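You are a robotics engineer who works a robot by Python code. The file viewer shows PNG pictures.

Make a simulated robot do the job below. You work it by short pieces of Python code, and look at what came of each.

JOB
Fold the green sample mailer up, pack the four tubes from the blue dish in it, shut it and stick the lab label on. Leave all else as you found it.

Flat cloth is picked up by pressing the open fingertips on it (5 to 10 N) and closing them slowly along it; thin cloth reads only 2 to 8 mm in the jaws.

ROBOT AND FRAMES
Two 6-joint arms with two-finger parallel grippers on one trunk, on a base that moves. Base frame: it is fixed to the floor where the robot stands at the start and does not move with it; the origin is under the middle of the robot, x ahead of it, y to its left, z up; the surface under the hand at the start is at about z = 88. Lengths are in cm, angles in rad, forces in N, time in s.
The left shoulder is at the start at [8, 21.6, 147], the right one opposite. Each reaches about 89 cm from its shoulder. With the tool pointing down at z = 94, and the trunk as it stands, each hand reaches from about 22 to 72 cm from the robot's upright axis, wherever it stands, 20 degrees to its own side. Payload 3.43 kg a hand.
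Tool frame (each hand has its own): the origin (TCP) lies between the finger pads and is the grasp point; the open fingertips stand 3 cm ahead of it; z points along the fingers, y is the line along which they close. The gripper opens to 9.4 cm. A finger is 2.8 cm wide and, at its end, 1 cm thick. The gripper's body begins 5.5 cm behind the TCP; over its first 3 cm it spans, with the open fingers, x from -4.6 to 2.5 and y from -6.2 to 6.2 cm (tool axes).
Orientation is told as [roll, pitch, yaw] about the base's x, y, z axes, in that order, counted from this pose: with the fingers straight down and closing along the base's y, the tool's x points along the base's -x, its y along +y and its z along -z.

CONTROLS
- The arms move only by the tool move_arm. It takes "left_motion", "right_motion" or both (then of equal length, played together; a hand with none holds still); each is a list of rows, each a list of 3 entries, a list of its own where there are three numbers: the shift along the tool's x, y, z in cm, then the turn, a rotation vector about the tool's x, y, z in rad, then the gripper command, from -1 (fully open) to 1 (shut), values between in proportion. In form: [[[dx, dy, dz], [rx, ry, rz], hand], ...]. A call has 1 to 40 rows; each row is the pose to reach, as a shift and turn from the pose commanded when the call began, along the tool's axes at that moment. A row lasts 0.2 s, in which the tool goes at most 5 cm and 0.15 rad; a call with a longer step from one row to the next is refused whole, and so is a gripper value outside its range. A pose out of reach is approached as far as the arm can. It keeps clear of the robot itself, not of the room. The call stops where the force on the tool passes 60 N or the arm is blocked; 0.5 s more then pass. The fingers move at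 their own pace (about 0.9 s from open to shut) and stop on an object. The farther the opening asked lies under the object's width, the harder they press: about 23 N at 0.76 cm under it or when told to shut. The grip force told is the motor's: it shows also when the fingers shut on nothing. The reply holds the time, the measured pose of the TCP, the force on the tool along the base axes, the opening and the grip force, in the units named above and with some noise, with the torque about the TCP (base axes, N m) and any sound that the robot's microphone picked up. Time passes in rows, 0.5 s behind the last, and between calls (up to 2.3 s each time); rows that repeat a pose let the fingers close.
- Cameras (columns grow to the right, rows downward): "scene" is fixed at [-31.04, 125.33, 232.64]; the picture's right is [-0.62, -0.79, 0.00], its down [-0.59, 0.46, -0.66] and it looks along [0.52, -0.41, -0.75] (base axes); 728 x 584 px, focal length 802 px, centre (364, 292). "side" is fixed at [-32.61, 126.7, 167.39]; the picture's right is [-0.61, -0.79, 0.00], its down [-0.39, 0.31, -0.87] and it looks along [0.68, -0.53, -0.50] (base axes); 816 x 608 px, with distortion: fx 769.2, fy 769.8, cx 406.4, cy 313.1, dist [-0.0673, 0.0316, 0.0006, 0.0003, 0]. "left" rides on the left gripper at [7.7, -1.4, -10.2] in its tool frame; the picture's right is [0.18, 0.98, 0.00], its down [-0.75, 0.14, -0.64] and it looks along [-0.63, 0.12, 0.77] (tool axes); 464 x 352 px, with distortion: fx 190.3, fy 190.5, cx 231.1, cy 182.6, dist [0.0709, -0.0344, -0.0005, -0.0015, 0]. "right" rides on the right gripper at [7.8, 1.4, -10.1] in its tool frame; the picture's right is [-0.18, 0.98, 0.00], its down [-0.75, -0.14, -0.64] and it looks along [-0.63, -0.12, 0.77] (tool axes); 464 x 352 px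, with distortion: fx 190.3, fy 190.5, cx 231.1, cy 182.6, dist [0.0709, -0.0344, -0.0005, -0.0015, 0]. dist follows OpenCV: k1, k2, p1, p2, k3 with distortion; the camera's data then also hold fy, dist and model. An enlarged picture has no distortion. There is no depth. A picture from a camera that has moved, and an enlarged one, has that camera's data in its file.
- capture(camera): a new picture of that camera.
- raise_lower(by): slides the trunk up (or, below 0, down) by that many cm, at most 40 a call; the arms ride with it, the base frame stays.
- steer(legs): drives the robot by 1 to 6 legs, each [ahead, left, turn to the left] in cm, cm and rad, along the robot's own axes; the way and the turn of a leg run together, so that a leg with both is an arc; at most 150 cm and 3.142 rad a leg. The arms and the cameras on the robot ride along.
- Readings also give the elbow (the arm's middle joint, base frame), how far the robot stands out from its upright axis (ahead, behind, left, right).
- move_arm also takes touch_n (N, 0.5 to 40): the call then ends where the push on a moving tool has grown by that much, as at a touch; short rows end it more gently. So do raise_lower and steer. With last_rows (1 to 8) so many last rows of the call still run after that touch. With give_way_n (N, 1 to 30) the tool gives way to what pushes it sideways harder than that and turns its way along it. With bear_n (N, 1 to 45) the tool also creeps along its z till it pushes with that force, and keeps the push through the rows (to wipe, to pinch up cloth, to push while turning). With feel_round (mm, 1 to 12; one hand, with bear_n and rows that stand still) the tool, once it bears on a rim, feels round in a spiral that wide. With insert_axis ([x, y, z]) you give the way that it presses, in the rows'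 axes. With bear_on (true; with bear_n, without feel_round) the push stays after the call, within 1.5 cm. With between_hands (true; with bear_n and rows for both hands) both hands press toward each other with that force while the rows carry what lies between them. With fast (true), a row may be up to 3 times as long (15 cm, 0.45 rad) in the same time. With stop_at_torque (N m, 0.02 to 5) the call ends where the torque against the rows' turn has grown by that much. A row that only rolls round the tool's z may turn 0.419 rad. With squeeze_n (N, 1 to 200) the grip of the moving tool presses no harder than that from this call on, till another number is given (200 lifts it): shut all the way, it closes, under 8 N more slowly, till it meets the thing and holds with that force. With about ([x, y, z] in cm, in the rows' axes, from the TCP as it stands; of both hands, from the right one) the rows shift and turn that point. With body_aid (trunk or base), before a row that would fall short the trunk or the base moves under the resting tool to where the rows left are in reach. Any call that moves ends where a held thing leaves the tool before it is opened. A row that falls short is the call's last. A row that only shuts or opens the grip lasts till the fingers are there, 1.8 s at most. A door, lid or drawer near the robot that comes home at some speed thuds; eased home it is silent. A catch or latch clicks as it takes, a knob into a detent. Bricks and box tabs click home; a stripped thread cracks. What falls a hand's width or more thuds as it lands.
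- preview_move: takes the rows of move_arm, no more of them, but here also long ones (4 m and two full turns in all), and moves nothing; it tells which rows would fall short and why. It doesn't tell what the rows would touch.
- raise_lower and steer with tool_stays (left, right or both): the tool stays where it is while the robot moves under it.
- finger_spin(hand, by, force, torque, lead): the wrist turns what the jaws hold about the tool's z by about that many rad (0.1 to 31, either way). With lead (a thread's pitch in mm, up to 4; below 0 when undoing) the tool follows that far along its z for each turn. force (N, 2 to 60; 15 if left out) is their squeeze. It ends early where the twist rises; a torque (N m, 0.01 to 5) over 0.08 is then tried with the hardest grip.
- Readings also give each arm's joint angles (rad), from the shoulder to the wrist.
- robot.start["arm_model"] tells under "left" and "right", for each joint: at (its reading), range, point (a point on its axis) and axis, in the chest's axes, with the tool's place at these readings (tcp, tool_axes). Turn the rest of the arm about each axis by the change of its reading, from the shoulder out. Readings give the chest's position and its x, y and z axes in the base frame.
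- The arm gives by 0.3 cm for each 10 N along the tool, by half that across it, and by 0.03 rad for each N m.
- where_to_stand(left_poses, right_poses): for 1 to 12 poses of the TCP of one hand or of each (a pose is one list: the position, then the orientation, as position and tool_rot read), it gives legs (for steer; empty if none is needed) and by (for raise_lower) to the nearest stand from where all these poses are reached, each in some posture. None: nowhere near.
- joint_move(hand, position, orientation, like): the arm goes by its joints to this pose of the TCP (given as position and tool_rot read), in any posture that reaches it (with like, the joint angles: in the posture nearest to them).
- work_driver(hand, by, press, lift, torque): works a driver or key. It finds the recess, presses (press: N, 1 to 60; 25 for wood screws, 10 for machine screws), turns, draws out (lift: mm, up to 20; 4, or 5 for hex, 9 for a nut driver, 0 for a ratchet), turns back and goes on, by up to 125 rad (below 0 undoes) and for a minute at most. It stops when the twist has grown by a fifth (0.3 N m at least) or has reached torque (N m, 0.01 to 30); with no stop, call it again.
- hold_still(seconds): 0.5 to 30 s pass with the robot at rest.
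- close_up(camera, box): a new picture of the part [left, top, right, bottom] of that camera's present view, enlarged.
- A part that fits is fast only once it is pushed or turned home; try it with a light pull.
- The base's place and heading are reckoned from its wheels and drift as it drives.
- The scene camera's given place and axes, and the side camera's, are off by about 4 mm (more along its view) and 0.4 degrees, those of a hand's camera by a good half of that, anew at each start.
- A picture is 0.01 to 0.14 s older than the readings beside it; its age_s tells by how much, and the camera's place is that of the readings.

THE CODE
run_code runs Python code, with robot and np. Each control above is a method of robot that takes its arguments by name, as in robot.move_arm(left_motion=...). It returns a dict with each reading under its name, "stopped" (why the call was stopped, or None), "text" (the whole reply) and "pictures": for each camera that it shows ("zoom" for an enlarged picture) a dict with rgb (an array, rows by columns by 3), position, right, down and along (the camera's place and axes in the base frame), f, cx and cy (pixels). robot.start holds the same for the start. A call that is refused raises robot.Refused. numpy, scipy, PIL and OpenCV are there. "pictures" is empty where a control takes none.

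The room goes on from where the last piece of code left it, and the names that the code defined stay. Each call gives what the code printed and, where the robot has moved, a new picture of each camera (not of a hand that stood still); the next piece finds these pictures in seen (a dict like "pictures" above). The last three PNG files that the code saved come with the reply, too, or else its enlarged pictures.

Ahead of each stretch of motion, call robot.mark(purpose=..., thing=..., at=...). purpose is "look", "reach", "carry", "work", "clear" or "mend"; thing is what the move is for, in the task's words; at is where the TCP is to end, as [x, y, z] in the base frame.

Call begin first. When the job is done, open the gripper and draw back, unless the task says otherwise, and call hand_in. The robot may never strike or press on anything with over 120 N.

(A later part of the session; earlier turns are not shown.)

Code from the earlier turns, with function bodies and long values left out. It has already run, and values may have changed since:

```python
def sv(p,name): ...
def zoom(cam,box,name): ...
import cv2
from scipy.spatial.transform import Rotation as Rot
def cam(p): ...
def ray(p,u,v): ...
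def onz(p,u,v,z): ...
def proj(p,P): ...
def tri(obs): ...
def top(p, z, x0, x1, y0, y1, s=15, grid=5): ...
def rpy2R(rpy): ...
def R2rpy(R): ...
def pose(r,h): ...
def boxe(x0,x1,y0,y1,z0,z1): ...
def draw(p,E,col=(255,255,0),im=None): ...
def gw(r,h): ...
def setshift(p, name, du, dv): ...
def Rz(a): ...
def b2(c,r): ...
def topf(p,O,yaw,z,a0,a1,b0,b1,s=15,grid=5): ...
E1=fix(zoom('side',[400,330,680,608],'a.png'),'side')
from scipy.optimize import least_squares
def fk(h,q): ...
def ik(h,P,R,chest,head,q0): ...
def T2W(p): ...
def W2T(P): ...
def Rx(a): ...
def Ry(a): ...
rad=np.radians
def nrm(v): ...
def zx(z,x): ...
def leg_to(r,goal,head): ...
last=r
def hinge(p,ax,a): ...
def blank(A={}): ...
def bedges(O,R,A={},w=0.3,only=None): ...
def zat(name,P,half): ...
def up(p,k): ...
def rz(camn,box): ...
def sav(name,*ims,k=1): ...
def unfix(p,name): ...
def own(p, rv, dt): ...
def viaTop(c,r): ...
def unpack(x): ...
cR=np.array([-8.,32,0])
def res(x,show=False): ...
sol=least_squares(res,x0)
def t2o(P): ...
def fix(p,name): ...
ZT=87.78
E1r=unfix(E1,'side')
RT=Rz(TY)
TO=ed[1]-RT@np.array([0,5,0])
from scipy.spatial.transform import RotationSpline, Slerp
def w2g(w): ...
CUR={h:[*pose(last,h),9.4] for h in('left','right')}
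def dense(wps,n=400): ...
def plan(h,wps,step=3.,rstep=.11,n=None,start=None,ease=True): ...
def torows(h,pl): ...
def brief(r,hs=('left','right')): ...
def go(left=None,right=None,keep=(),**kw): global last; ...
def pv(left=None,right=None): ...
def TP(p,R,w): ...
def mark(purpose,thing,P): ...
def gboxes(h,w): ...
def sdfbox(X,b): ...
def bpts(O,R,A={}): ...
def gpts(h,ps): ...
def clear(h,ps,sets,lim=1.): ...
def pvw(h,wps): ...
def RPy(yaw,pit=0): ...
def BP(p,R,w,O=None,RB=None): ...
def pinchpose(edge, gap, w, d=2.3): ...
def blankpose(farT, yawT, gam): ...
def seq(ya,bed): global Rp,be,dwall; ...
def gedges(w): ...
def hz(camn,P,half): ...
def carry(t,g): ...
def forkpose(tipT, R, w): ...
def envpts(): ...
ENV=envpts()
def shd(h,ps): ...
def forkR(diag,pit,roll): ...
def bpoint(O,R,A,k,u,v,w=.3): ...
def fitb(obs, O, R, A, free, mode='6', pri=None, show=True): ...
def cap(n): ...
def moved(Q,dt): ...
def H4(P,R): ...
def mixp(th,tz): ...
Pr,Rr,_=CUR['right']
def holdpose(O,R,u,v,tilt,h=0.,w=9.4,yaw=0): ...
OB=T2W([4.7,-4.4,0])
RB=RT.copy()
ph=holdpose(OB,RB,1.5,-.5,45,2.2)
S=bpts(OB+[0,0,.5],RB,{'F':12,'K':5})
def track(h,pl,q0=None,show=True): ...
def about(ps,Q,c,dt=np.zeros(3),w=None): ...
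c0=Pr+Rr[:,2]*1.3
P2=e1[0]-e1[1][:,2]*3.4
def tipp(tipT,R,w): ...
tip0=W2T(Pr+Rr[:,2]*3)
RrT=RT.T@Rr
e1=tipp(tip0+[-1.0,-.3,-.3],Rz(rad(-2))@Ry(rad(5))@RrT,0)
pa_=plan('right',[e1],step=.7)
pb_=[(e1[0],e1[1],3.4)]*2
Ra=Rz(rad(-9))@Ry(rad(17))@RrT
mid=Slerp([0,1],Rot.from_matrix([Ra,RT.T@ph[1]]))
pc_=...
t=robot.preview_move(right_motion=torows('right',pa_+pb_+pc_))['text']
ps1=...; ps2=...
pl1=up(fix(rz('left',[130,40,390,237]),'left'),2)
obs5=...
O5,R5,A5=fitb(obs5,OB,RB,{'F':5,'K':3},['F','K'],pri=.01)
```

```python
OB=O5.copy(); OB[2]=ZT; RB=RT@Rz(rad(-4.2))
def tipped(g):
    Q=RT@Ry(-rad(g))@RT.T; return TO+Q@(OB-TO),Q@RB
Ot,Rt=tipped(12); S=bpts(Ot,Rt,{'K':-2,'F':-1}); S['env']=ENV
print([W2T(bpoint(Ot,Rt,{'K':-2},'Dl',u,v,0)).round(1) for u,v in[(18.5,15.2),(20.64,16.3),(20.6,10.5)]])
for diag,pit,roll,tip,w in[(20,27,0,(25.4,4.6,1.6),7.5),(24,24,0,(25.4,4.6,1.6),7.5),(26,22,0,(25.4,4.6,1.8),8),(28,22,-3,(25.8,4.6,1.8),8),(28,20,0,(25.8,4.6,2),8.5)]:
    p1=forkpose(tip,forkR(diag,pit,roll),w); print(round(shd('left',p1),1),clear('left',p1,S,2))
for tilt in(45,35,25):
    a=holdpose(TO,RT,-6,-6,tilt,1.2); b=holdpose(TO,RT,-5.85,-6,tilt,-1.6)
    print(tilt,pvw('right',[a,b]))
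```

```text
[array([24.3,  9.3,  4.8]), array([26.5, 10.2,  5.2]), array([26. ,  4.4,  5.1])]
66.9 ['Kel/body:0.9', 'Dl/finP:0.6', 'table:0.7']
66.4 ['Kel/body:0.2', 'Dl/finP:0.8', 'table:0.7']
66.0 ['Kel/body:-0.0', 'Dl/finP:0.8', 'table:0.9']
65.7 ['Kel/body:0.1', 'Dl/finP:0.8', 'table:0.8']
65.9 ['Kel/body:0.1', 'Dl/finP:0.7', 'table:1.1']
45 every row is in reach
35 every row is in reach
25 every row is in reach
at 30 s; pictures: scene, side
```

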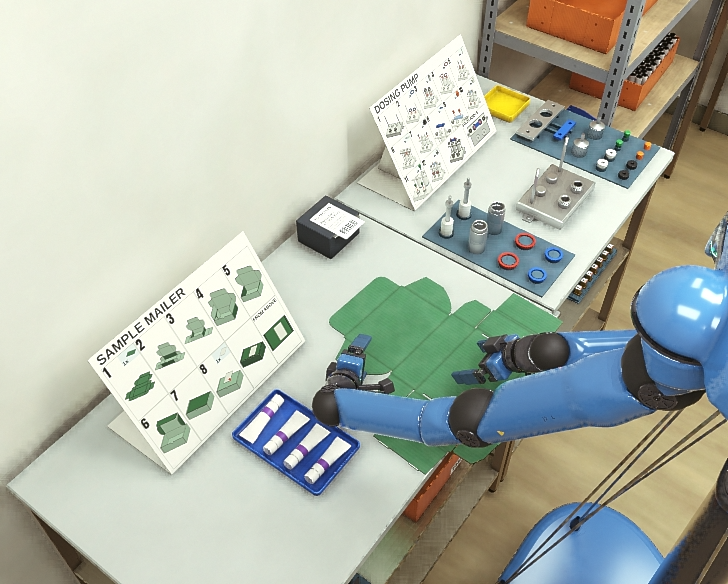

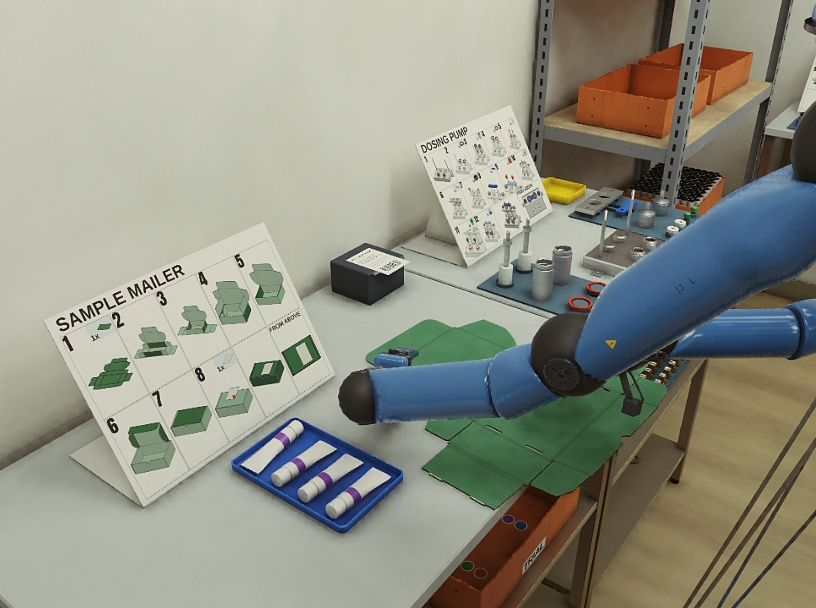

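```python
RF=forkR(20,24,0); pF1=forkpose([26.0,4.8,1.6],RF,8); pF0=forkpose([24.6,12.6,1.7],RF,8)
print(shd('left',pF1),clear('left',pF1,S,2),clear('left',pF0,S,2))
pl=plan('left',[pF0],n=5)
a=holdpose(TO,RT,-6,-6,45,1.0); b=holdpose(TO,RT,-5.85,-6,45,-1.55)
pr=plan('right',[holdpose(TO,RT,-4.5,-5.8,45,2.0),a],step=2.8); pr+=plan('right',[b],start=pr[-1],step=.5)
t=robot.preview_move(left_motion=torows('left',pl+[pl[-1]]*(len(pr)-len(pl))),right_motion=torows('right',pr))['text']; print(t)
if t.startswith('every'):
    mark('mend','lid of the green sample mailer',b[0]); r=go(left=pl,right=pr)
    At={'K':-2,'F':-1}
    ps1=zat('scene',OB+RB@np.array([9,0,0]),140); sav('b.png',draw(ps1,bedges(Ot,Rt,At),(255,0,0)))
    pl1=up(cap('left'),2); sav('a.png',draw(pl1,bedges(Ot,Rt,At,only=['Dl','Kel','L','T','K']),(255,0,0)))
```

```text
67.75633597318624 ['Kel/body:1.5', 'Dl/finP:0.9', 'table:0.7'] ['table:0.8']
every row is in reach
left err 0.51 0.003
right err 0.38 0.004
stopped: None
left T [24.14 14.02  6.91] z [ 0.32 -0.86 -0.41] F [ 0.1 -1.   0.8] M [0.02 0.   0.  ] w 8.04 g 0.1 q [0.264, 0.597, 0.0, 0.557, 1.22, -1.319, -0.351]
right T [-7.01 -5.79  2.14] z [ 0.7  -0.   -0.71] F [-0.  -1.1  1.3] M [ 0.02  0.   -0.03] w 9.4 g 0.1 q [-1.052, -0.37, 0.0, 1.82, -0.747, -1.115, 1.264]
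  > left joints allow a turn about the tool's z of: [2.618, -3.316]
  > right joints allow a turn about the tool's z of: [1.745, -4.189]
at 33 s; pictures: scene, right, left, side, b.png, a.png
```

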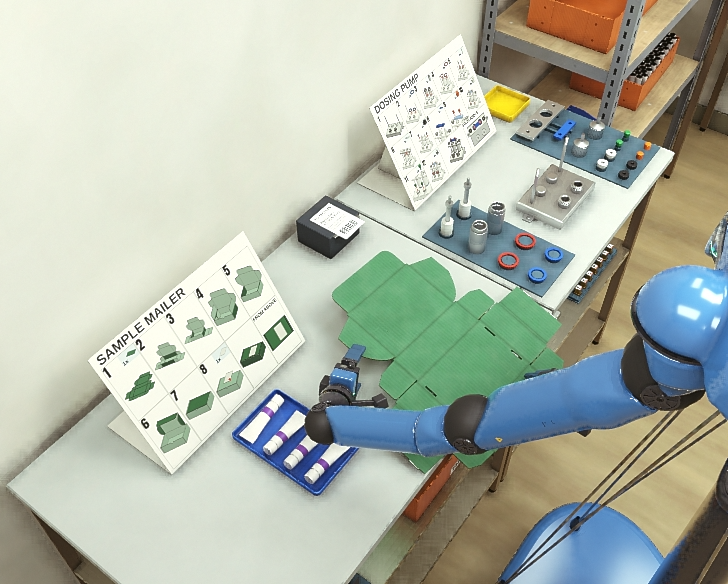

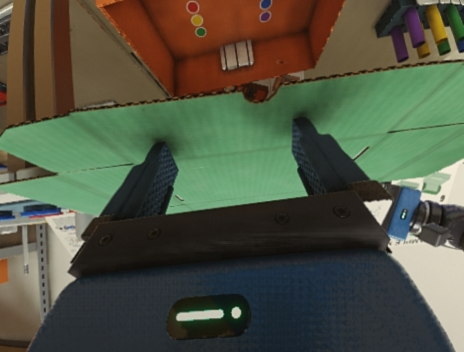

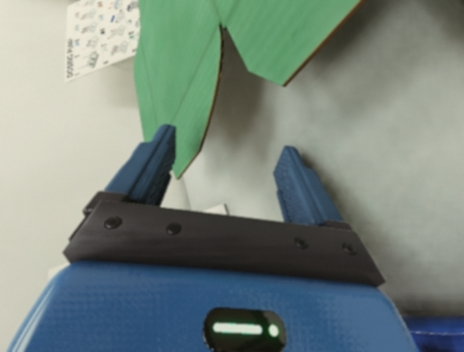

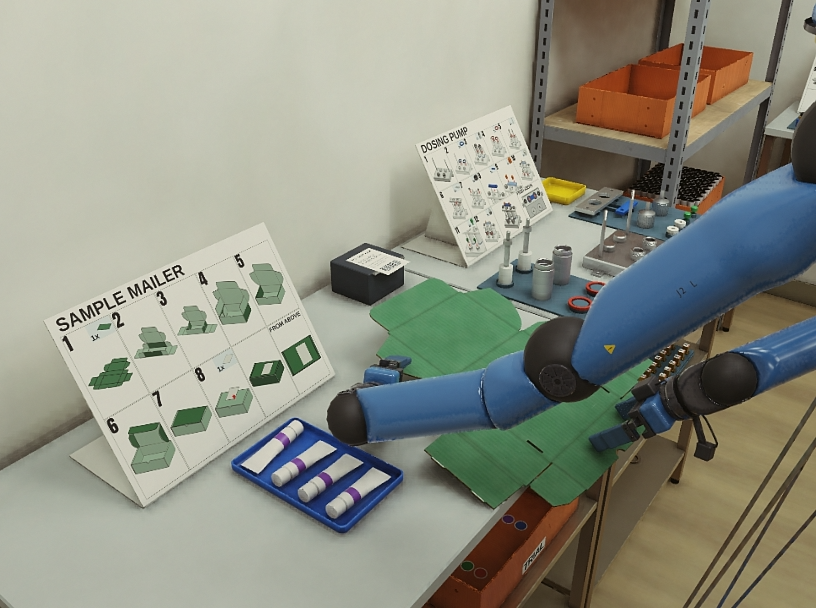

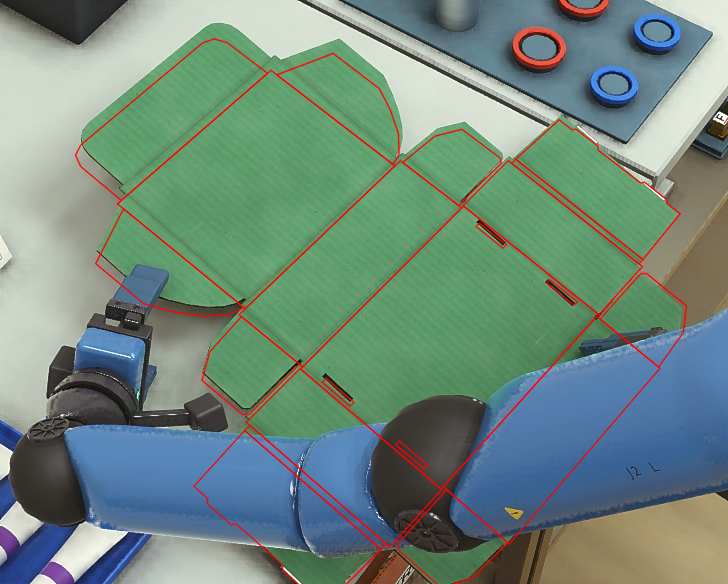

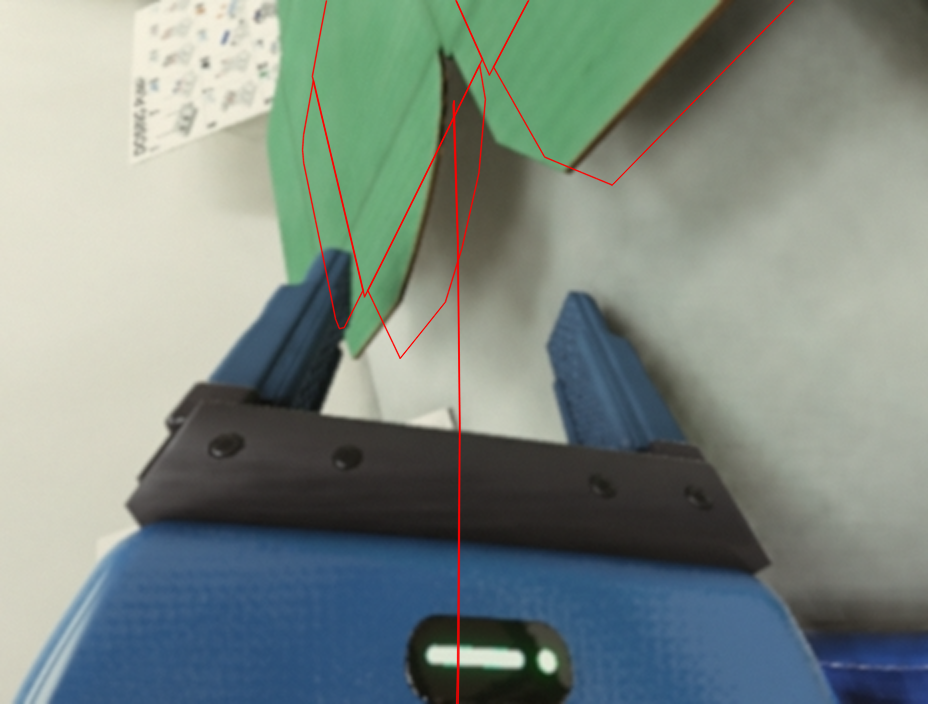

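```python
def draw(p,E,col=(255,255,0),im=None):
    if im is None: im=np.ascontiguousarray(p['rgb']).copy()
    C,M=cam(p)
    for a,b in E:
        X=np.linspace(a,b,12); c=(X-C)@M.T; ok=(c[:,2]>.5)&(np.hypot(c[:,0],c[:,1])<1.7*c[:,2])
        if ok.sum()<2: continue
        q=proj(p,X[ok])
        if np.abs(q).max()<20000: cv2.polylines(im,[np.round(q*16).astype(np.int32)],False,col,1,cv2.LINE_AA,4)
    return im
def rebase(*hs):
    for h in hs: CUR[h]=[*pose(last,h),CUR[h][2]]
obs6=[(ps1,'Dr',(26.06,-16.3),(339,39)),(ps1,'Dl',(26.06,16.3),(98,251)),(ps1,'Ker',(12.52,-18.28),(464,122)),(ps1,'Ir',(6.85,-25.9),(566,116)),(ps1,'Ir',(-6.85,-25.9),(681,214)),(ps1,'base',(5.4,10.98),(324,375)),(ps1,'base',(2.4,10.98),(352,398)),(ps1,'base',(-5.4,-10.98),(575,301)),(ps1,'base',(5.4,-10.98),(479,221)),(ps1,'L',(28.8,10.5),(119,189)),
(pl1,'Dl',(26.06,16.3),(353,357)),(pl1,'Dl',(20.64,16.3),(400,299)),(pl1,'Kel',(12.52,18.28),(566,171)),(pl1,'Kel',(13.8,15.8),(497,142))]
O6,R6,A6=fitb(obs6,Ot,Rt,At,['K'],pri=.1); S=bpts(O6,R6,A6); S['env']=ENV
print([W2T(bpoint(O6,R6,A6,'Dl',u,v,0)).round(1) for u,v in[(18.5,15.2),(20.64,16.3),(20.6,10.5)]])
for diag,pit,roll,tip,w in[(22,17,-5,(25.6,4.2,3.8),7),(20,15,-3,(25.6,4.2,4.2),7),(18,15,0,(25.4,4.,4.2),7),(18,18,0,(25.4,4.,3.6),7),(16,15,0,(25,4.,4.2),7)]:
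    p1=forkpose(tip,forkR(diag,pit,roll),w); print(round(shd('left',p1),1),clear('left',p1,S,2))
```

```text
res [0.12 0.23 0.17 0.35 0.04 0.14 0.11 0.15 0.15 0.18 0.22 0.09 0.08 0.09]
O [ 4.93 -4.29  1.97] rpy [  1.5 -14.8  -4.7] {'K': -1.6, 'F': -1.0}
[array([24. ,  9.4,  6.8]), array([26.1, 10.3,  7.3]), array([25.7,  4.6,  7.1])]
66.9 ['Kel/body:0.8', 'Dl/finP:1.1']
67.7 ['Kel/body:1.1', 'Dl/finP:0.9']
68.2 ['L/tipP:2.0', 'Kel/body:1.1', 'Dl/finP:0.8']
67.9 ['Kel/body:1.1', 'Dl/finP:1.1']
68.5 ['L/tipP:1.9', 'Kel/body:1.0', 'Dl/finP:0.8']
at 33 s; pictures: none, as the robot has not moved
```

```python
rebase('left','right')
RF=forkR(20,15,-3); pF1=forkpose([25.8,4.2,4.2],RF,7)
pl=plan('left',[forkpose([24.9,10.5,3.6],forkR(20,18,-2),7.5),pF1],step=2.2)
for p in pl: print(round(shd('left',p),1),clear('left',p,S,1.2))
OB=T2W([5.1,-4.4,0]); RB=RT@Rz(rad(-4.5))
ph=holdpose(OB,RB,1.5,-.5,45,0.25)
pr=plan('right',[holdpose(TO,RT,-5.9,-6,45,.8),holdpose(TO,RT,0,-5.5,45,3.0),holdpose(OB,RB,1.5,-.5,45,2.3)],step=1.8)
pr+=plan('right',[ph],start=pr[-1],step=.7)
t=robot.preview_move(left_motion=torows('left',pl))['text']; print(t,pvw('right',pr))
if t.startswith('every'):
    mark('reach','lid of the green sample mailer',pF1[0]); r=go(left=pl)
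    sav('a.png',up(cap('left'),2))
    mark('reach','base of the green sample mailer',ph[0]); r=go(right=pr)
    sav('b.png',up(cap('left'),2))
```

```text
67.4 []
67.6 []
67.7 []
67.7 []
67.8 ['Dl/finP:1.1']
67.8 ['Dl/finP:0.9']
every row is in reach every row is in reach
left err 0.28 0.003
stopped: None
left T [25.06  6.24  8.25] z [ 0.33 -0.91 -0.26] F [-0.2 -0.7  0.7] M [ 0.01  0.05 -0.04] w 6.97 g 0.0 q [0.129, 0.616, 0.0, 0.466, 1.44, -1.244, -0.485]
right T [-7.05 -5.8   2.14] z [ 0.7  -0.   -0.71] F [0.4 0.7 1.5] M [ 0.03 -0.07  0.02] w 9.4 g 0.1 q [-1.052, -0.372, 0.0, 1.82, -0.745, -1.115, 1.264]
  > left joints allow a turn about the tool's z of: [2.443, -3.665]
right err 0.15 0.015
stopped: None
left T [25.    6.09  8.19] z [ 0.33 -0.91 -0.26] F [-0.6  1.  -3.5] M [-0.05 -0.05  0.02] w 7.08 g 1.8 q [0.129, 0.62, 0.0, 0.454, 1.443, -1.244, -0.494]
right T [ 5.52 -4.88  3.69] z [ 0.72 -0.05 -0.7 ] F [ 2.  -4.   9.6] M [ 0.01 -0.19 -0.02] w 9.38 g 0.1 q [-0.737, -0.122, 0.0, 1.662, -0.648, -1.019, 0.998]
  > right joints allow a turn about the tool's z of: [1.92, -4.014]
at 38 s; pictures: scene, right, left, side, a.png, b.png
```

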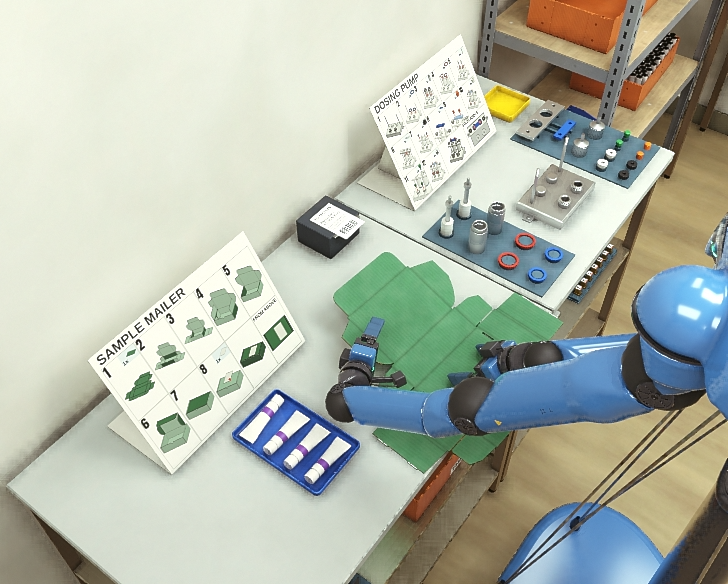

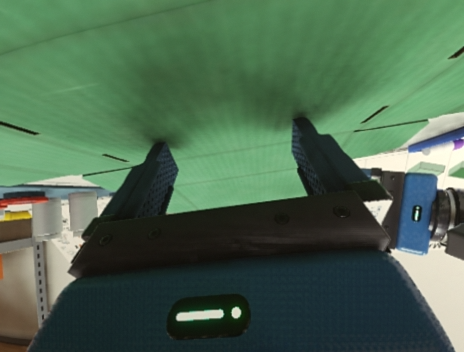

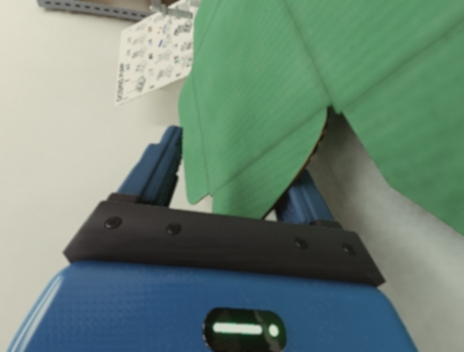

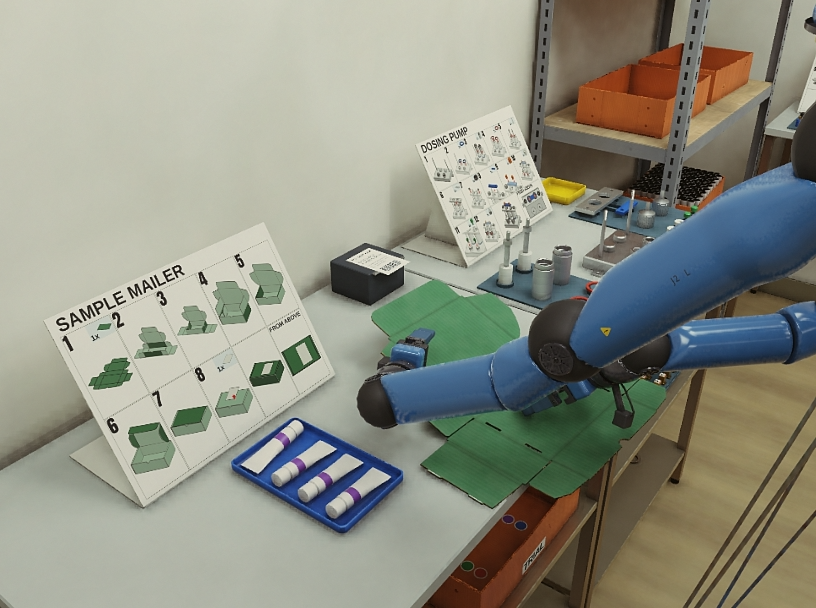

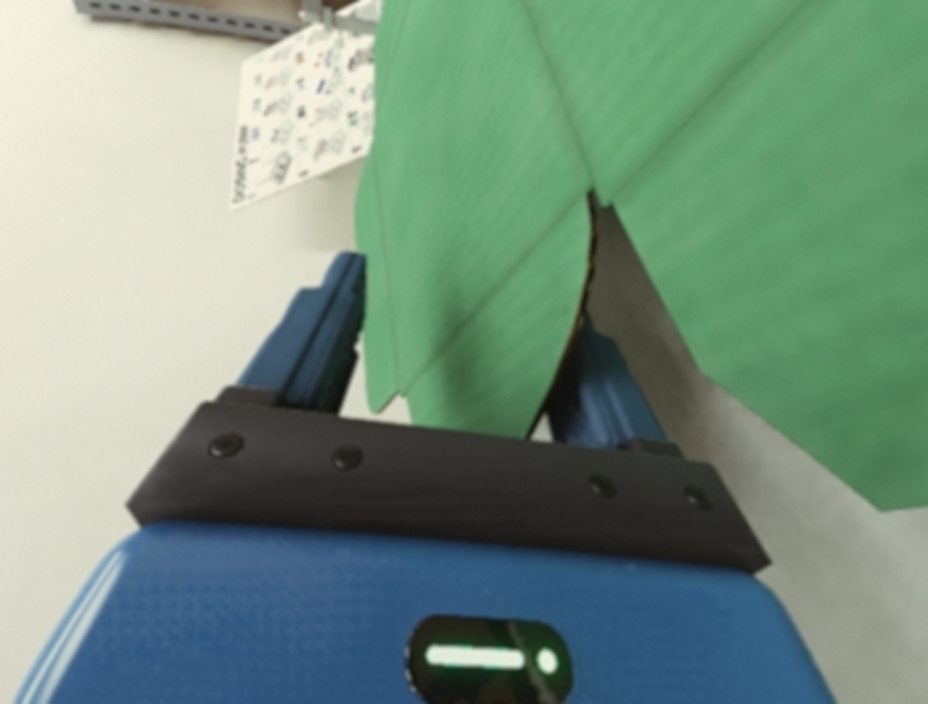

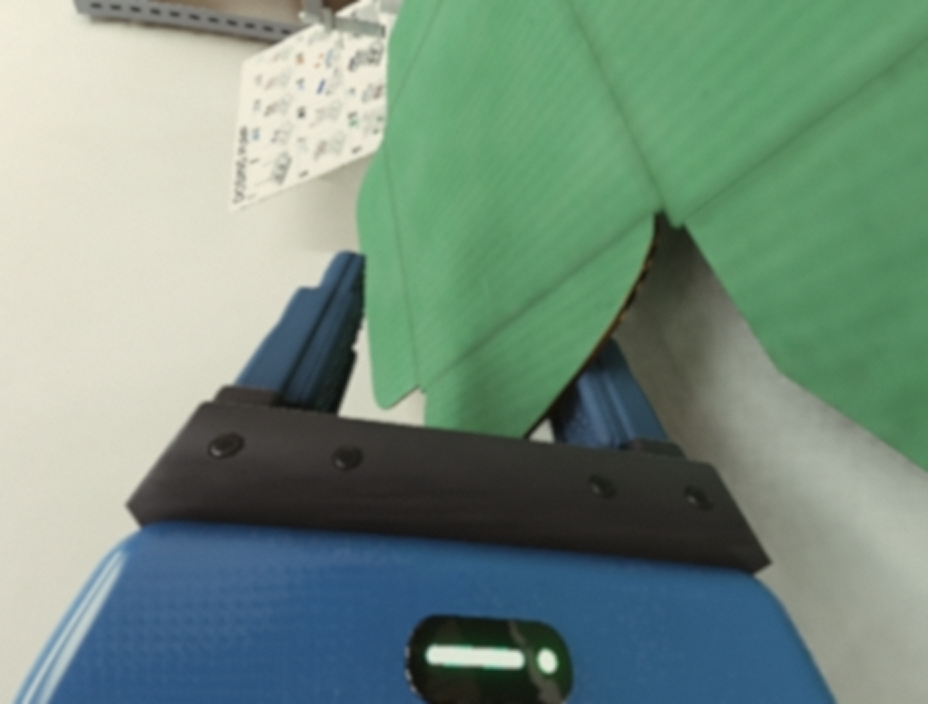

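```python
def bear(h,n,rows=3):
    global last
    R=CUR[h][1]; ax=[float(x) for x in R.T@np.array([0,0,-1.])]
    r=robot.move_arm(**{h+'_motion':[[[0,0,0],[0,0,0],w2g(CUR[h][2])]]*rows},bear_n=n,bear_on=True,insert_axis=ax); last=r; brief(r); rebase(h); return r
mark('work','base of the green sample mailer',CUR['right'][0])
r=bear('right',22)
A={'K':20,'F':2}
ps1=zat('scene',OB+RB@np.array([9,0,0]),140); sav('b.png',draw(ps1,bedges(OB,RB,A),(255,0,0)))
ps2=zat('side',OB+RB@np.array([5,0,0]),170); sav('c.png',draw(ps2,bedges(OB,RB,A),(255,0,0)))
```

```text
stopped: None
left T [24.93  6.06  8.34] z [ 0.33 -0.91 -0.26] F [ 0.9  0.1 -3.1] M [-0.04 -0.08  0.  ] w 7.08 g 1.0 q [0.129, 0.621, 0.0, 0.452, 1.445, -1.244, -0.497]
right T [ 5.44 -4.55  3.63] z [ 0.72 -0.05 -0.69] F [ 0.5  0.2 19.9] M [-0.16 -0.24  0.02] w 9.39 g 0.1 q [-0.742, -0.119, 0.0, 1.646, -0.66, -1.011, 1.014]
  > right joints allow a turn about the tool's z of: [1.92, -4.014]
at 39 s; pictures: scene, side, b.png, c.png
```

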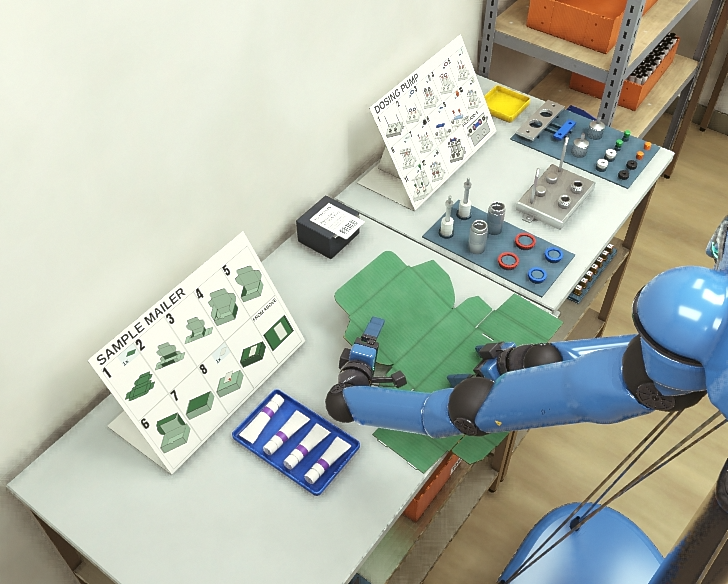

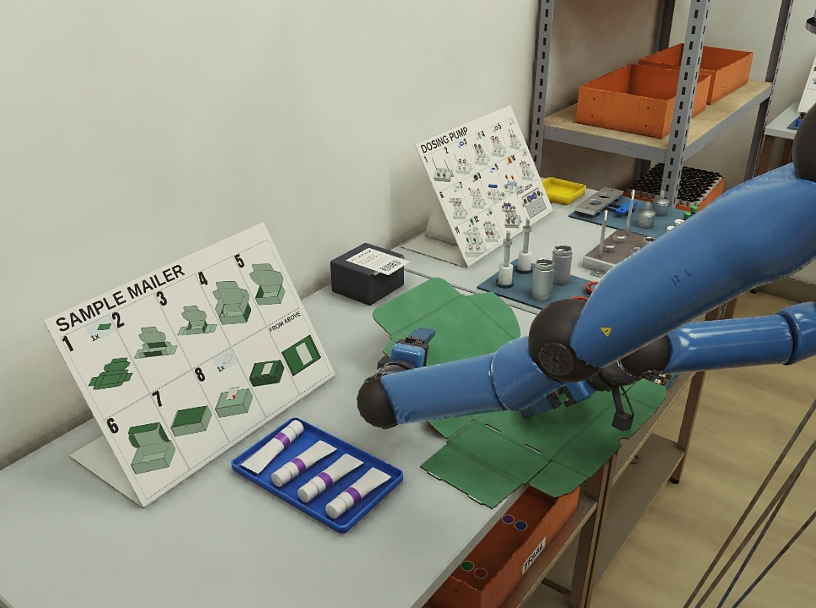

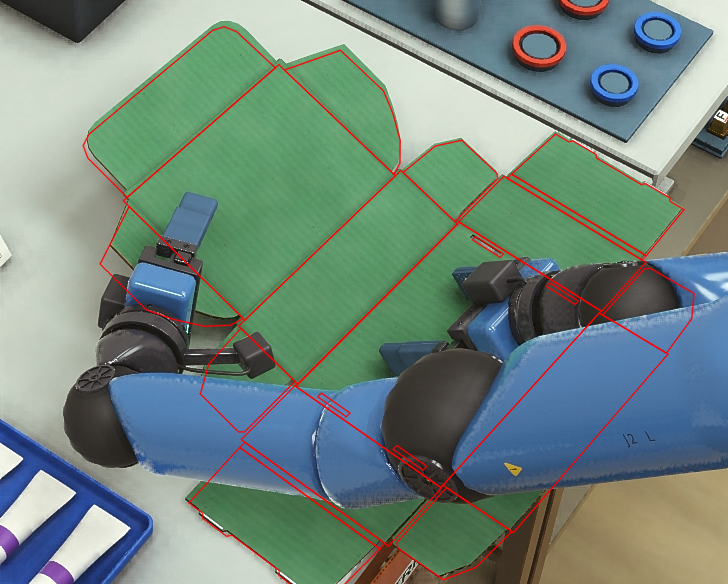

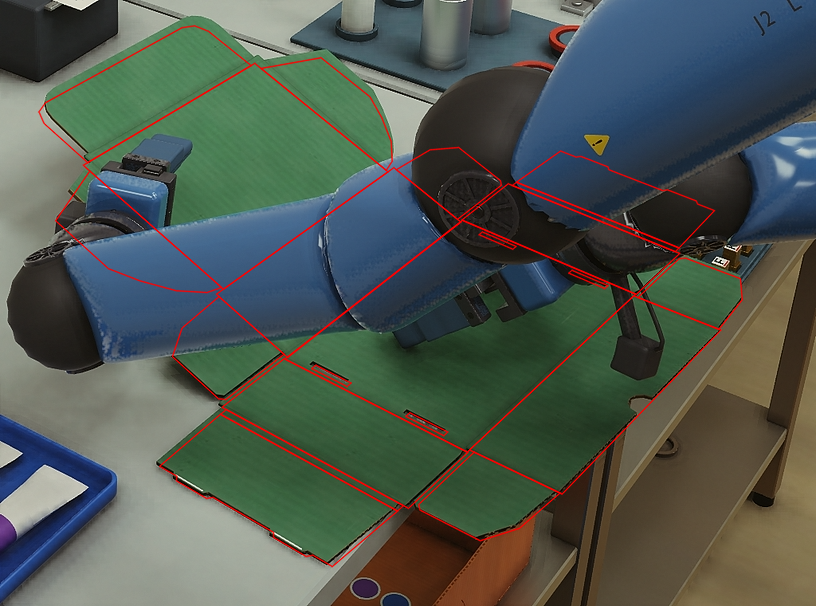

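```python
def res2(x): return np.r_[res(x),(x[30]-88.28)/.04]
_last=last; last_cal={'left_position':[22.21,86.37,100.0],'left_tool_rot':[0.004,0,0.257],'right_position':[42.18,49.39,106.53],'right_tool_rot':[0.001,0,0.257]}
last=last_cal; sol=least_squares(res2,sol.x); last=_last
CC,od,bp,fg=unpack(sol.x); print(od,bp,fg,sol.cost); ODO=[od.copy(),cR.copy()]
ZT=bp[3]-.3; e1=fix(E1r,'side')
ed=[onz(e1,*proj(E1,np.array([29.3,46,88])+Rz(rad(15))@np.array([a,b,0])),ZT) for a,b in[(-.37,40),(-.05,5),(.3,-30)]]
print([W2T(e).round(2) for e in ed]); TO=TO+RT@np.array([W2T(ed[1])[0],0,0]); TO[2]=ZT; ENV=envpts()
OB[2]=ZT
ps1=zat('scene',OB+RB@np.array([9,0,0]),140); ps2=zat('side',OB+RB@np.array([5,0,0]),170)
sav('b.png',draw(ps1,bedges(OB,RB,A),(255,0,0))); sav('c.png',draw(ps2,bedges(OB,RB,A),(255,0,0)))
def lidfork(K,u,v,dl,lam,pit,w,L=0):
    T=H4(OB,RB)@blank({'K':K,'L':L})['L'][0]
    R=Rz(rad(dl))@Rx(rad(pit))@Ry(rad(lam))@zx([0,-1,0],[-1,0,0])
    c=np.array([u,v,-np.tan(rad(pit))*(15-v)])-R@np.array([1.4,w/2,3])
    return ((T@np.r_[c,1])[:3],T[:3,:3]@R,w)
rebase('left')
T=np.linalg.inv(H4(OB,RB)@blank({'K':20})['L'][0]); P,R,w=CUR['left']; print('edge tip in lid',(T@np.r_[P+R@np.array([1.4,w/2,3]),1])[:3],(T[:3,:3]@R).round(2))
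KW=[(35,19.2,9.0,16,18,8,7,5),(60,18.3,9.0,4,25,3,7,5),(85,17.6,9.0,-8,34,1,7.5,5),(100,17.2,9.0,-15,40,1,8,5),(115,17,9.0,-20,48,1,8.5,5)]
for k in KW:
    p=lidfork(*k); S=bpts(OB,RB,{'K':k[0],'L':5,'F':2}); S['env']=ENV; S['other']=gpts('right',CUR['right'])
    print(k[0],round(shd('left',p),1),clear('left',p,S,1.5),'| R',clear('right',CUR['right'],{n:S[n] for n in('K','L','T')},3))
_=track('left',[lidfork(*k) for k in KW])
```

```text
[-0.20834957  0.33403123 -0.00043771] [ 4.41297185e+01  4.57896836e+01 -5.95616636e-02  8.82305729e+01] [1.34340222 2.90822304 0.99509398] 65.34186302548913
[array([ 0.  , 40.06,  0.15]), array([-0.01,  5.07,  0.15]), array([  0.  , -29.9 ,   0.15])]
edge tip in lid [19.29791127  9.67504979 -0.0955876 ] [[-0.88 -0.39  0.29]
 [-0.4   0.25 -0.88]
 [ 0.27 -0.89 -0.38]]
35 71.3 ['L/tipP:0.6', 'Dl/finP:0.0', 'env/wrist:1.3'] | R ['table:0.4']
60 68.6 ['L/tipP:0.2', 'Dl/finP:0.0'] | R ['table:0.4']
85 62.2 ['L/tipP:0.1', 'Dl/finP:0.0'] | R ['table:0.4']
100 57.6 ['L/tipP:0.1', 'Dl/body:-0.5'] | R ['table:0.4']
115 54.2 ['L/tipP:0.1', 'Dl/body:-1.0', 'other/tipM:1.4'] | R ['K/tipM:2.5', 'L/motor:2.5', 'table:0.4']
[22.6  6.4 10. ] [ 0.15  0.68  0.    0.22  1.67 -1.48 -1.03] 2.06 elbow [-6. 23. 33.]
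[17.6  6.7 13. ] [ 0.17  0.72  0.    0.22  1.51 -1.72 -1.33] 0.23 elbow [-6. 23. 34.]
[11.9  6.6 13.9] [ 0.18  0.33  0.    1.07  1.39 -1.77 -1.19] 0.0 elbow [-17.  22.  26.]
[ 8.5  6.3 13.3] [ 0.19  0.16  0.    1.36  1.31 -1.72 -1.24] 0.0 elbow [-23.  21.  24.]
[ 5.3  6.  12.1] [ 0.19  0.01  0.    1.53  1.28 -1.62 -1.34] 0.0 elbow [-28.  20.  23.]
at 39 s; pictures: b.png, c.png
```

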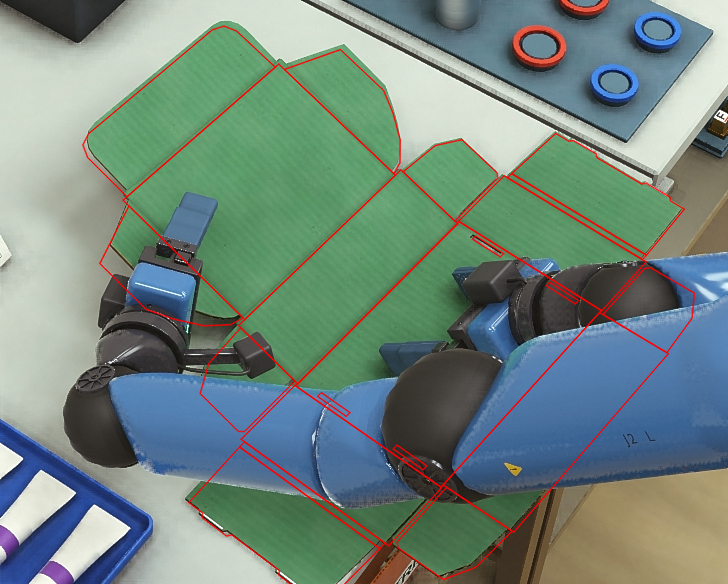

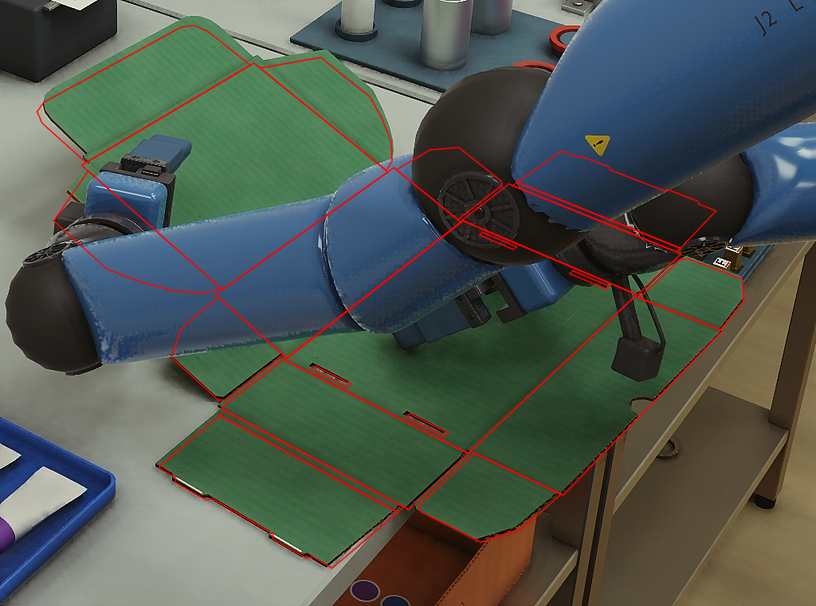

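```python
import itertools
def lidfork(K,u,v,dl,lam,pit,w,L=5):
    # the pad's hinge-side edge passes through the flap's edge at u (bent flap allowed for), or lies on the lid if pit is small
    T=H4(OB,RB)@blank({'K':K,'L':L})['L'][0]
    R=Rz(rad(dl))@Rx(rad(pit))@Ry(rad(lam))@zx([0,-1,0],[-1,0,0])
    drop=max(0,np.tan(rad(pit))*(14.3-v)-.65)
    c=np.array([u,v,-drop])-R@np.array([1.4,w/2,3])
    return ((T@np.r_[c,1])[:3],T[:3,:3]@R,w)
ENV2=ENV[::2]; oth=gpts('right',CUR['right'])
for K in(35,50,65,80,95,110,118):
    S=bpts(OB,RB,{'K':K,'L':5,'F':2,'Dl':8}); S={n:S[n] for n in('K','Kel','Ol','Il','Dl','L')}; S['env']=ENV2; S['other']=oth; good=[]
    for u,dl,lam,pit in itertools.product((17.2,18.2),(-16,-8,0,8,16),(20,35,50),(3,10,17,24,32)):
        p=lidfork(K,u,9.3,dl,lam,pit,8)
        if shd('left',p)>67.3: continue
        c=[x for x in clear('left',p,S,.5) if not(x.startswith(('Dl/finP','Dl/tipP','L/tipP')))]
        if not c: good.append((pit,u,dl,lam))
    good.sort(); print(K,good[:12])
```

```text
35 [(17, 17.2, 16, 20), (24, 17.2, -16, 20), (24, 17.2, -8, 20), (24, 17.2, -8, 35), (24, 17.2, 0, 20), (24, 17.2, 0, 35), (24, 17.2, 8, 20), (24, 17.2, 8, 35), (24, 17.2, 16, 20), (24, 18.2, -16, 20), (24, 18.2, -8, 20), (24, 18.2, 0, 20)]
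50 [(10, 17.2, -16, 20), (10, 17.2, -8, 20), (10, 17.2, -8, 35), (10, 17.2, 0, 20), (10, 18.2, -16, 20), (10, 18.2, -16, 35), (10, 18.2, -8, 20), (10, 18.2, -8, 35), (10, 18.2, 0, 20), (10, 18.2, 8, 20), (17, 17.2, -16, 20), (17, 17.2, -16, 35)]
65 [(3, 17.2, -8, 20), (3, 17.2, -8, 35), (3, 17.2, -8, 50), (3, 17.2, 0, 20), (3, 17.2, 0, 35), (3, 18.2, -8, 20), (3, 18.2, -8, 35), (3, 18.2, -8, 50), (3, 18.2, 0, 20), (3, 18.2, 0, 35), (10, 17.2, -16, 20), (10, 17.2, -8, 20)]
80 [(3, 17.2, -8, 20), (3, 17.2, -8, 35), (3, 17.2, -8, 50), (3, 17.2, 0, 20), (3, 17.2, 0, 35), (3, 17.2, 0, 50), (3, 17.2, 8, 20), (3, 17.2, 8, 35), (3, 17.2, 8, 50), (3, 18.2, -8, 20), (3, 18.2, -8, 35), (3, 18.2, -8, 50)]
95 [(3, 17.2, -8, 20), (3, 17.2, -8, 35), (3, 17.2, -8, 50), (3, 17.2, 0, 20), (3, 17.2, 0, 35), (3, 17.2, 0, 50), (3, 17.2, 8, 35), (3, 17.2, 8, 50), (3, 18.2, -8, 20), (3, 18.2, -8, 35), (3, 18.2, -8, 50), (3, 18.2, 0, 20)]
110 [(3, 17.2, -8, 20), (3, 17.2, -8, 35), (3, 17.2, -8, 50), (3, 17.2, 0, 35), (3, 17.2, 0, 50), (3, 18.2, -8, 20), (3, 18.2, -8, 35), (3, 18.2, -8, 50), (3, 18.2, 0, 35), (3, 18.2, 0, 50), (3, 18.2, 8, 50), (10, 17.2, -16, 20)]
118 [(3, 17.2, -8, 35), (3, 17.2, -8, 50), (3, 17.2, 0, 50), (3, 18.2, -8, 35), (3, 18.2, -8, 50), (3, 18.2, 0, 50), (10, 17.2, -8, 50), (10, 18.2, -16, 20), (10, 18.2, -16, 35), (10, 18.2, -8, 35), (10, 18.2, -8, 50), (10, 18.2, 0, 50)]
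at 39 s; pictures: none, as the robot has not moved
```

```python
KW={33:(18.4,9.3,11,19,20,7.5),50:(17.8,9.3,0,24,11,8),65:(17.5,9.3,-4,30,4,8),80:(17.3,9.3,-6,35,3,8),95:(17.2,9.3,-8,40,3,8),110:(17.2,9.3,-8,45,3,8)}
pl=plan('left',[lidfork(k,*KW[k]) for k in(33,50,65)],step=1.6,rstep=.07)
pl+=[pl[-1]]*2
print([round(shd('left',p),1) for p in pl])
t=robot.preview_move(left_motion=torows('left',pl))['text']; print(t)
def look(A,names=('scene','side'),c=(5,0,7),hs=(120,150),only=None):
    out={}
    for n,hf,f in zip(('scene','side'),hs,('b.png','c.png')):
        if n in names:
            out[n]=zat(n,OB+RB@np.array(c,float),hf); sav(f,draw(out[n],bedges(OB,RB,A,w=.15,only=only),(255,0,0)))
    return out
if t.startswith('every'):
    mark('work','back wall of the green sample mailer',pl[-1][0]); r=go(left=pl,keep=('left',))
    V=look({'K':65,'L':5,'F':2})
```

```text
[np.float64(67.7), np.float64(67.6), np.float64(67.4), np.float64(67.3), np.float64(67.2), np.float64(67.1), np.float64(67.1), np.float64(67.0), np.float64(66.8), np.float64(66.6), np.float64(66.4), np.float64(66.1), np.float64(65.9), np.float64(65.8), np.float64(65.8), np.float64(65.8)]
every row is in reach
left err 0.35 0.004
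stopped: None
left T [15.72  6.54 13.3 ] z [-0.04 -1.   -0.09] F [ 0.6 -0.9 -2.6] M [ 0.07 -0.03  0.02] w 8.07 g 1.3 q [0.176, 0.482, 0.0, 0.766, 1.419, -1.733, -1.047]
right T [ 5.45 -4.53  3.47] z [ 0.72 -0.05 -0.69] F [ 0.2  0.1 20.9] M [-0.17 -0.24 -0.01] w 9.39 g 0.0 q [-0.742, -0.119, 0.0, 1.644, -0.661, -1.009, 1.014]
  > left joints allow a turn about the tool's z of: [1.92, -4.014]
at 43 s; pictures: scene, left, side, b.png, c.png
```

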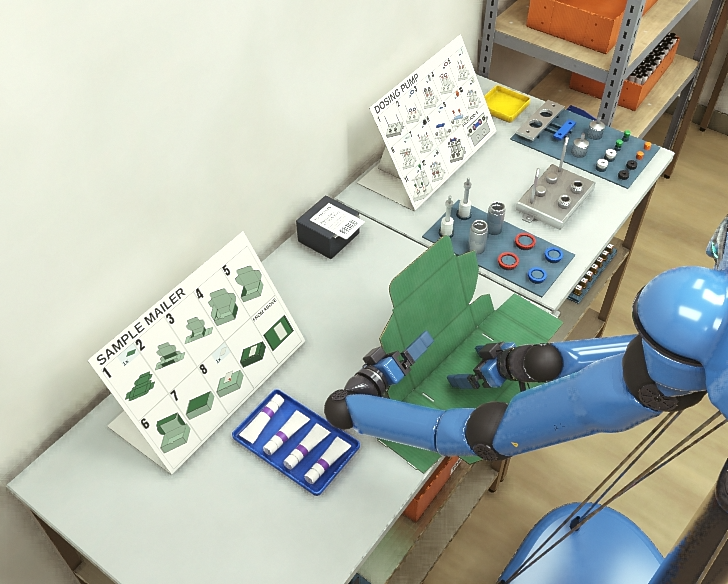

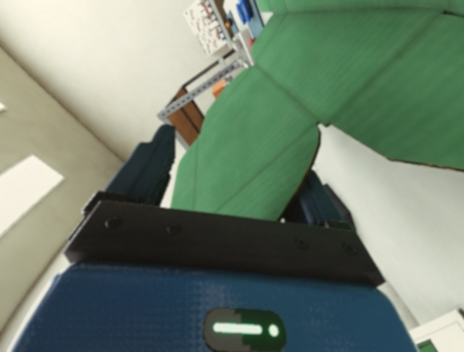

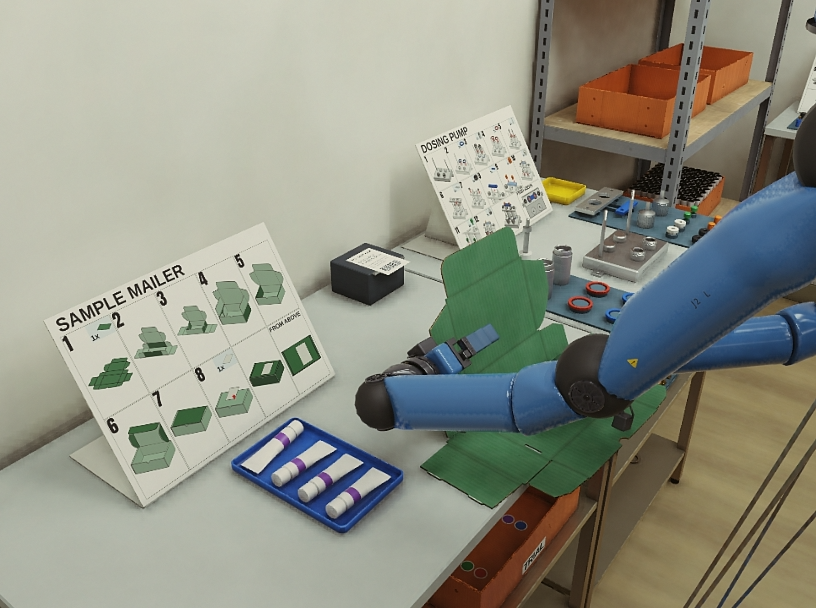

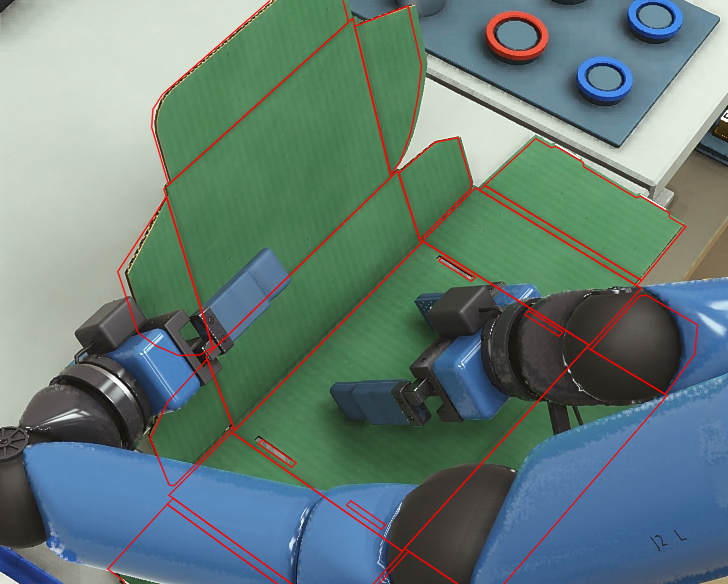

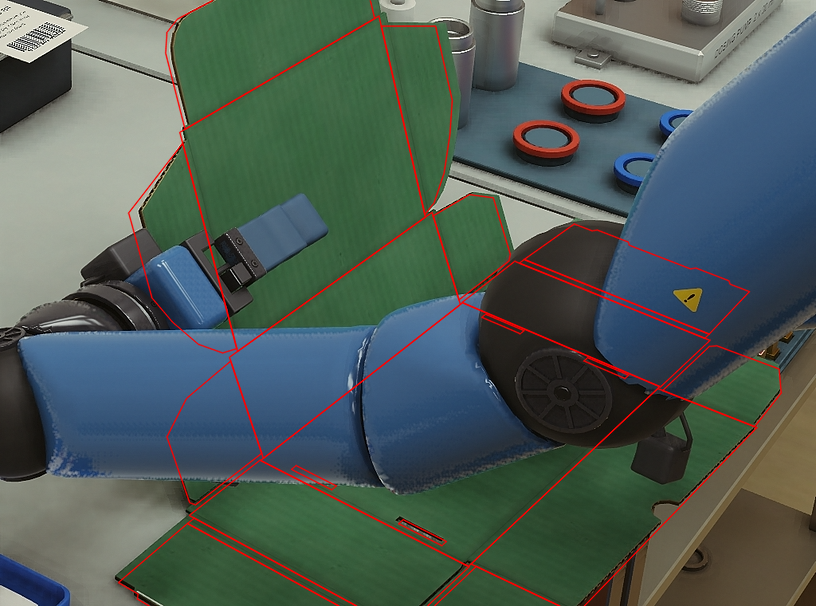

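```python
pl=plan('left',[lidfork(k,*KW[k]) for k in(80,95,110)],step=1.6,rstep=.07); pl+=[pl[-1]]*2
mark('work','back wall of the green sample mailer',pl[-1][0]); r=go(left=pl,keep=('left',))
V=look({'K':110,'L':5,'F':2},names=('scene',),c=(3,0,12)); sav('a.png',draw(V['scene'],bedges(OB,RB,{'K':110,'L':5,'F':2},w=.15),(255,0,0)))
pl=plan('left',[lidfork(95,*KW[95]),lidfork(78,*KW[80])],step=1.8,rstep=.08)
r=go(left=pl,keep=('left',))
V=look({'K':90,'L':5,'F':2},c=(5,0,12))
```

```text
left err 0.18 0.006
stopped: None
left T [ 6.39  7.01 12.23] z [ 0.03 -0.99 -0.1 ] F [ 0.8 -0.3  1.9] M [-0.03 -0.08 -0.02] w 8.05 g 0.3 q [0.237, 0.122, 0.0, 1.267, 1.436, -1.744, -1.433]
right T [ 5.44 -4.56  3.47] z [ 0.72 -0.05 -0.69] F [ 0.4 -0.2 21.2] M [-0.15 -0.3   0.02] w 9.39 g 0.0 q [-0.742, -0.119, 0.0, 1.644, -0.663, -1.007, 1.016]
  > left joints allow a turn about the tool's z of: [1.571, -4.363]
left err 0.32 0.007
stopped: None
left T [13.33  6.53 13.65] z [-0.05 -0.99 -0.11] F [0.5 0.5 0.2] M [ 0.02 -0.03  0.  ] w 8.05 g 0.1 q [0.187, 0.374, 0.0, 0.969, 1.412, -1.754, -1.098]
right T [ 5.43 -4.56  3.47] z [ 0.72 -0.05 -0.69] F [-0.3 -0.2 21.5] M [-0.16 -0.19  0.02] w 9.39 g 0.0 q [-0.742, -0.119, 0.0, 1.644, -0.661, -1.009, 1.014]
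  > left joints allow a turn about the tool's z of: [1.92, -4.014]
at 48 s; pictures: scene, left, side, a.png, b.png, c.png
```

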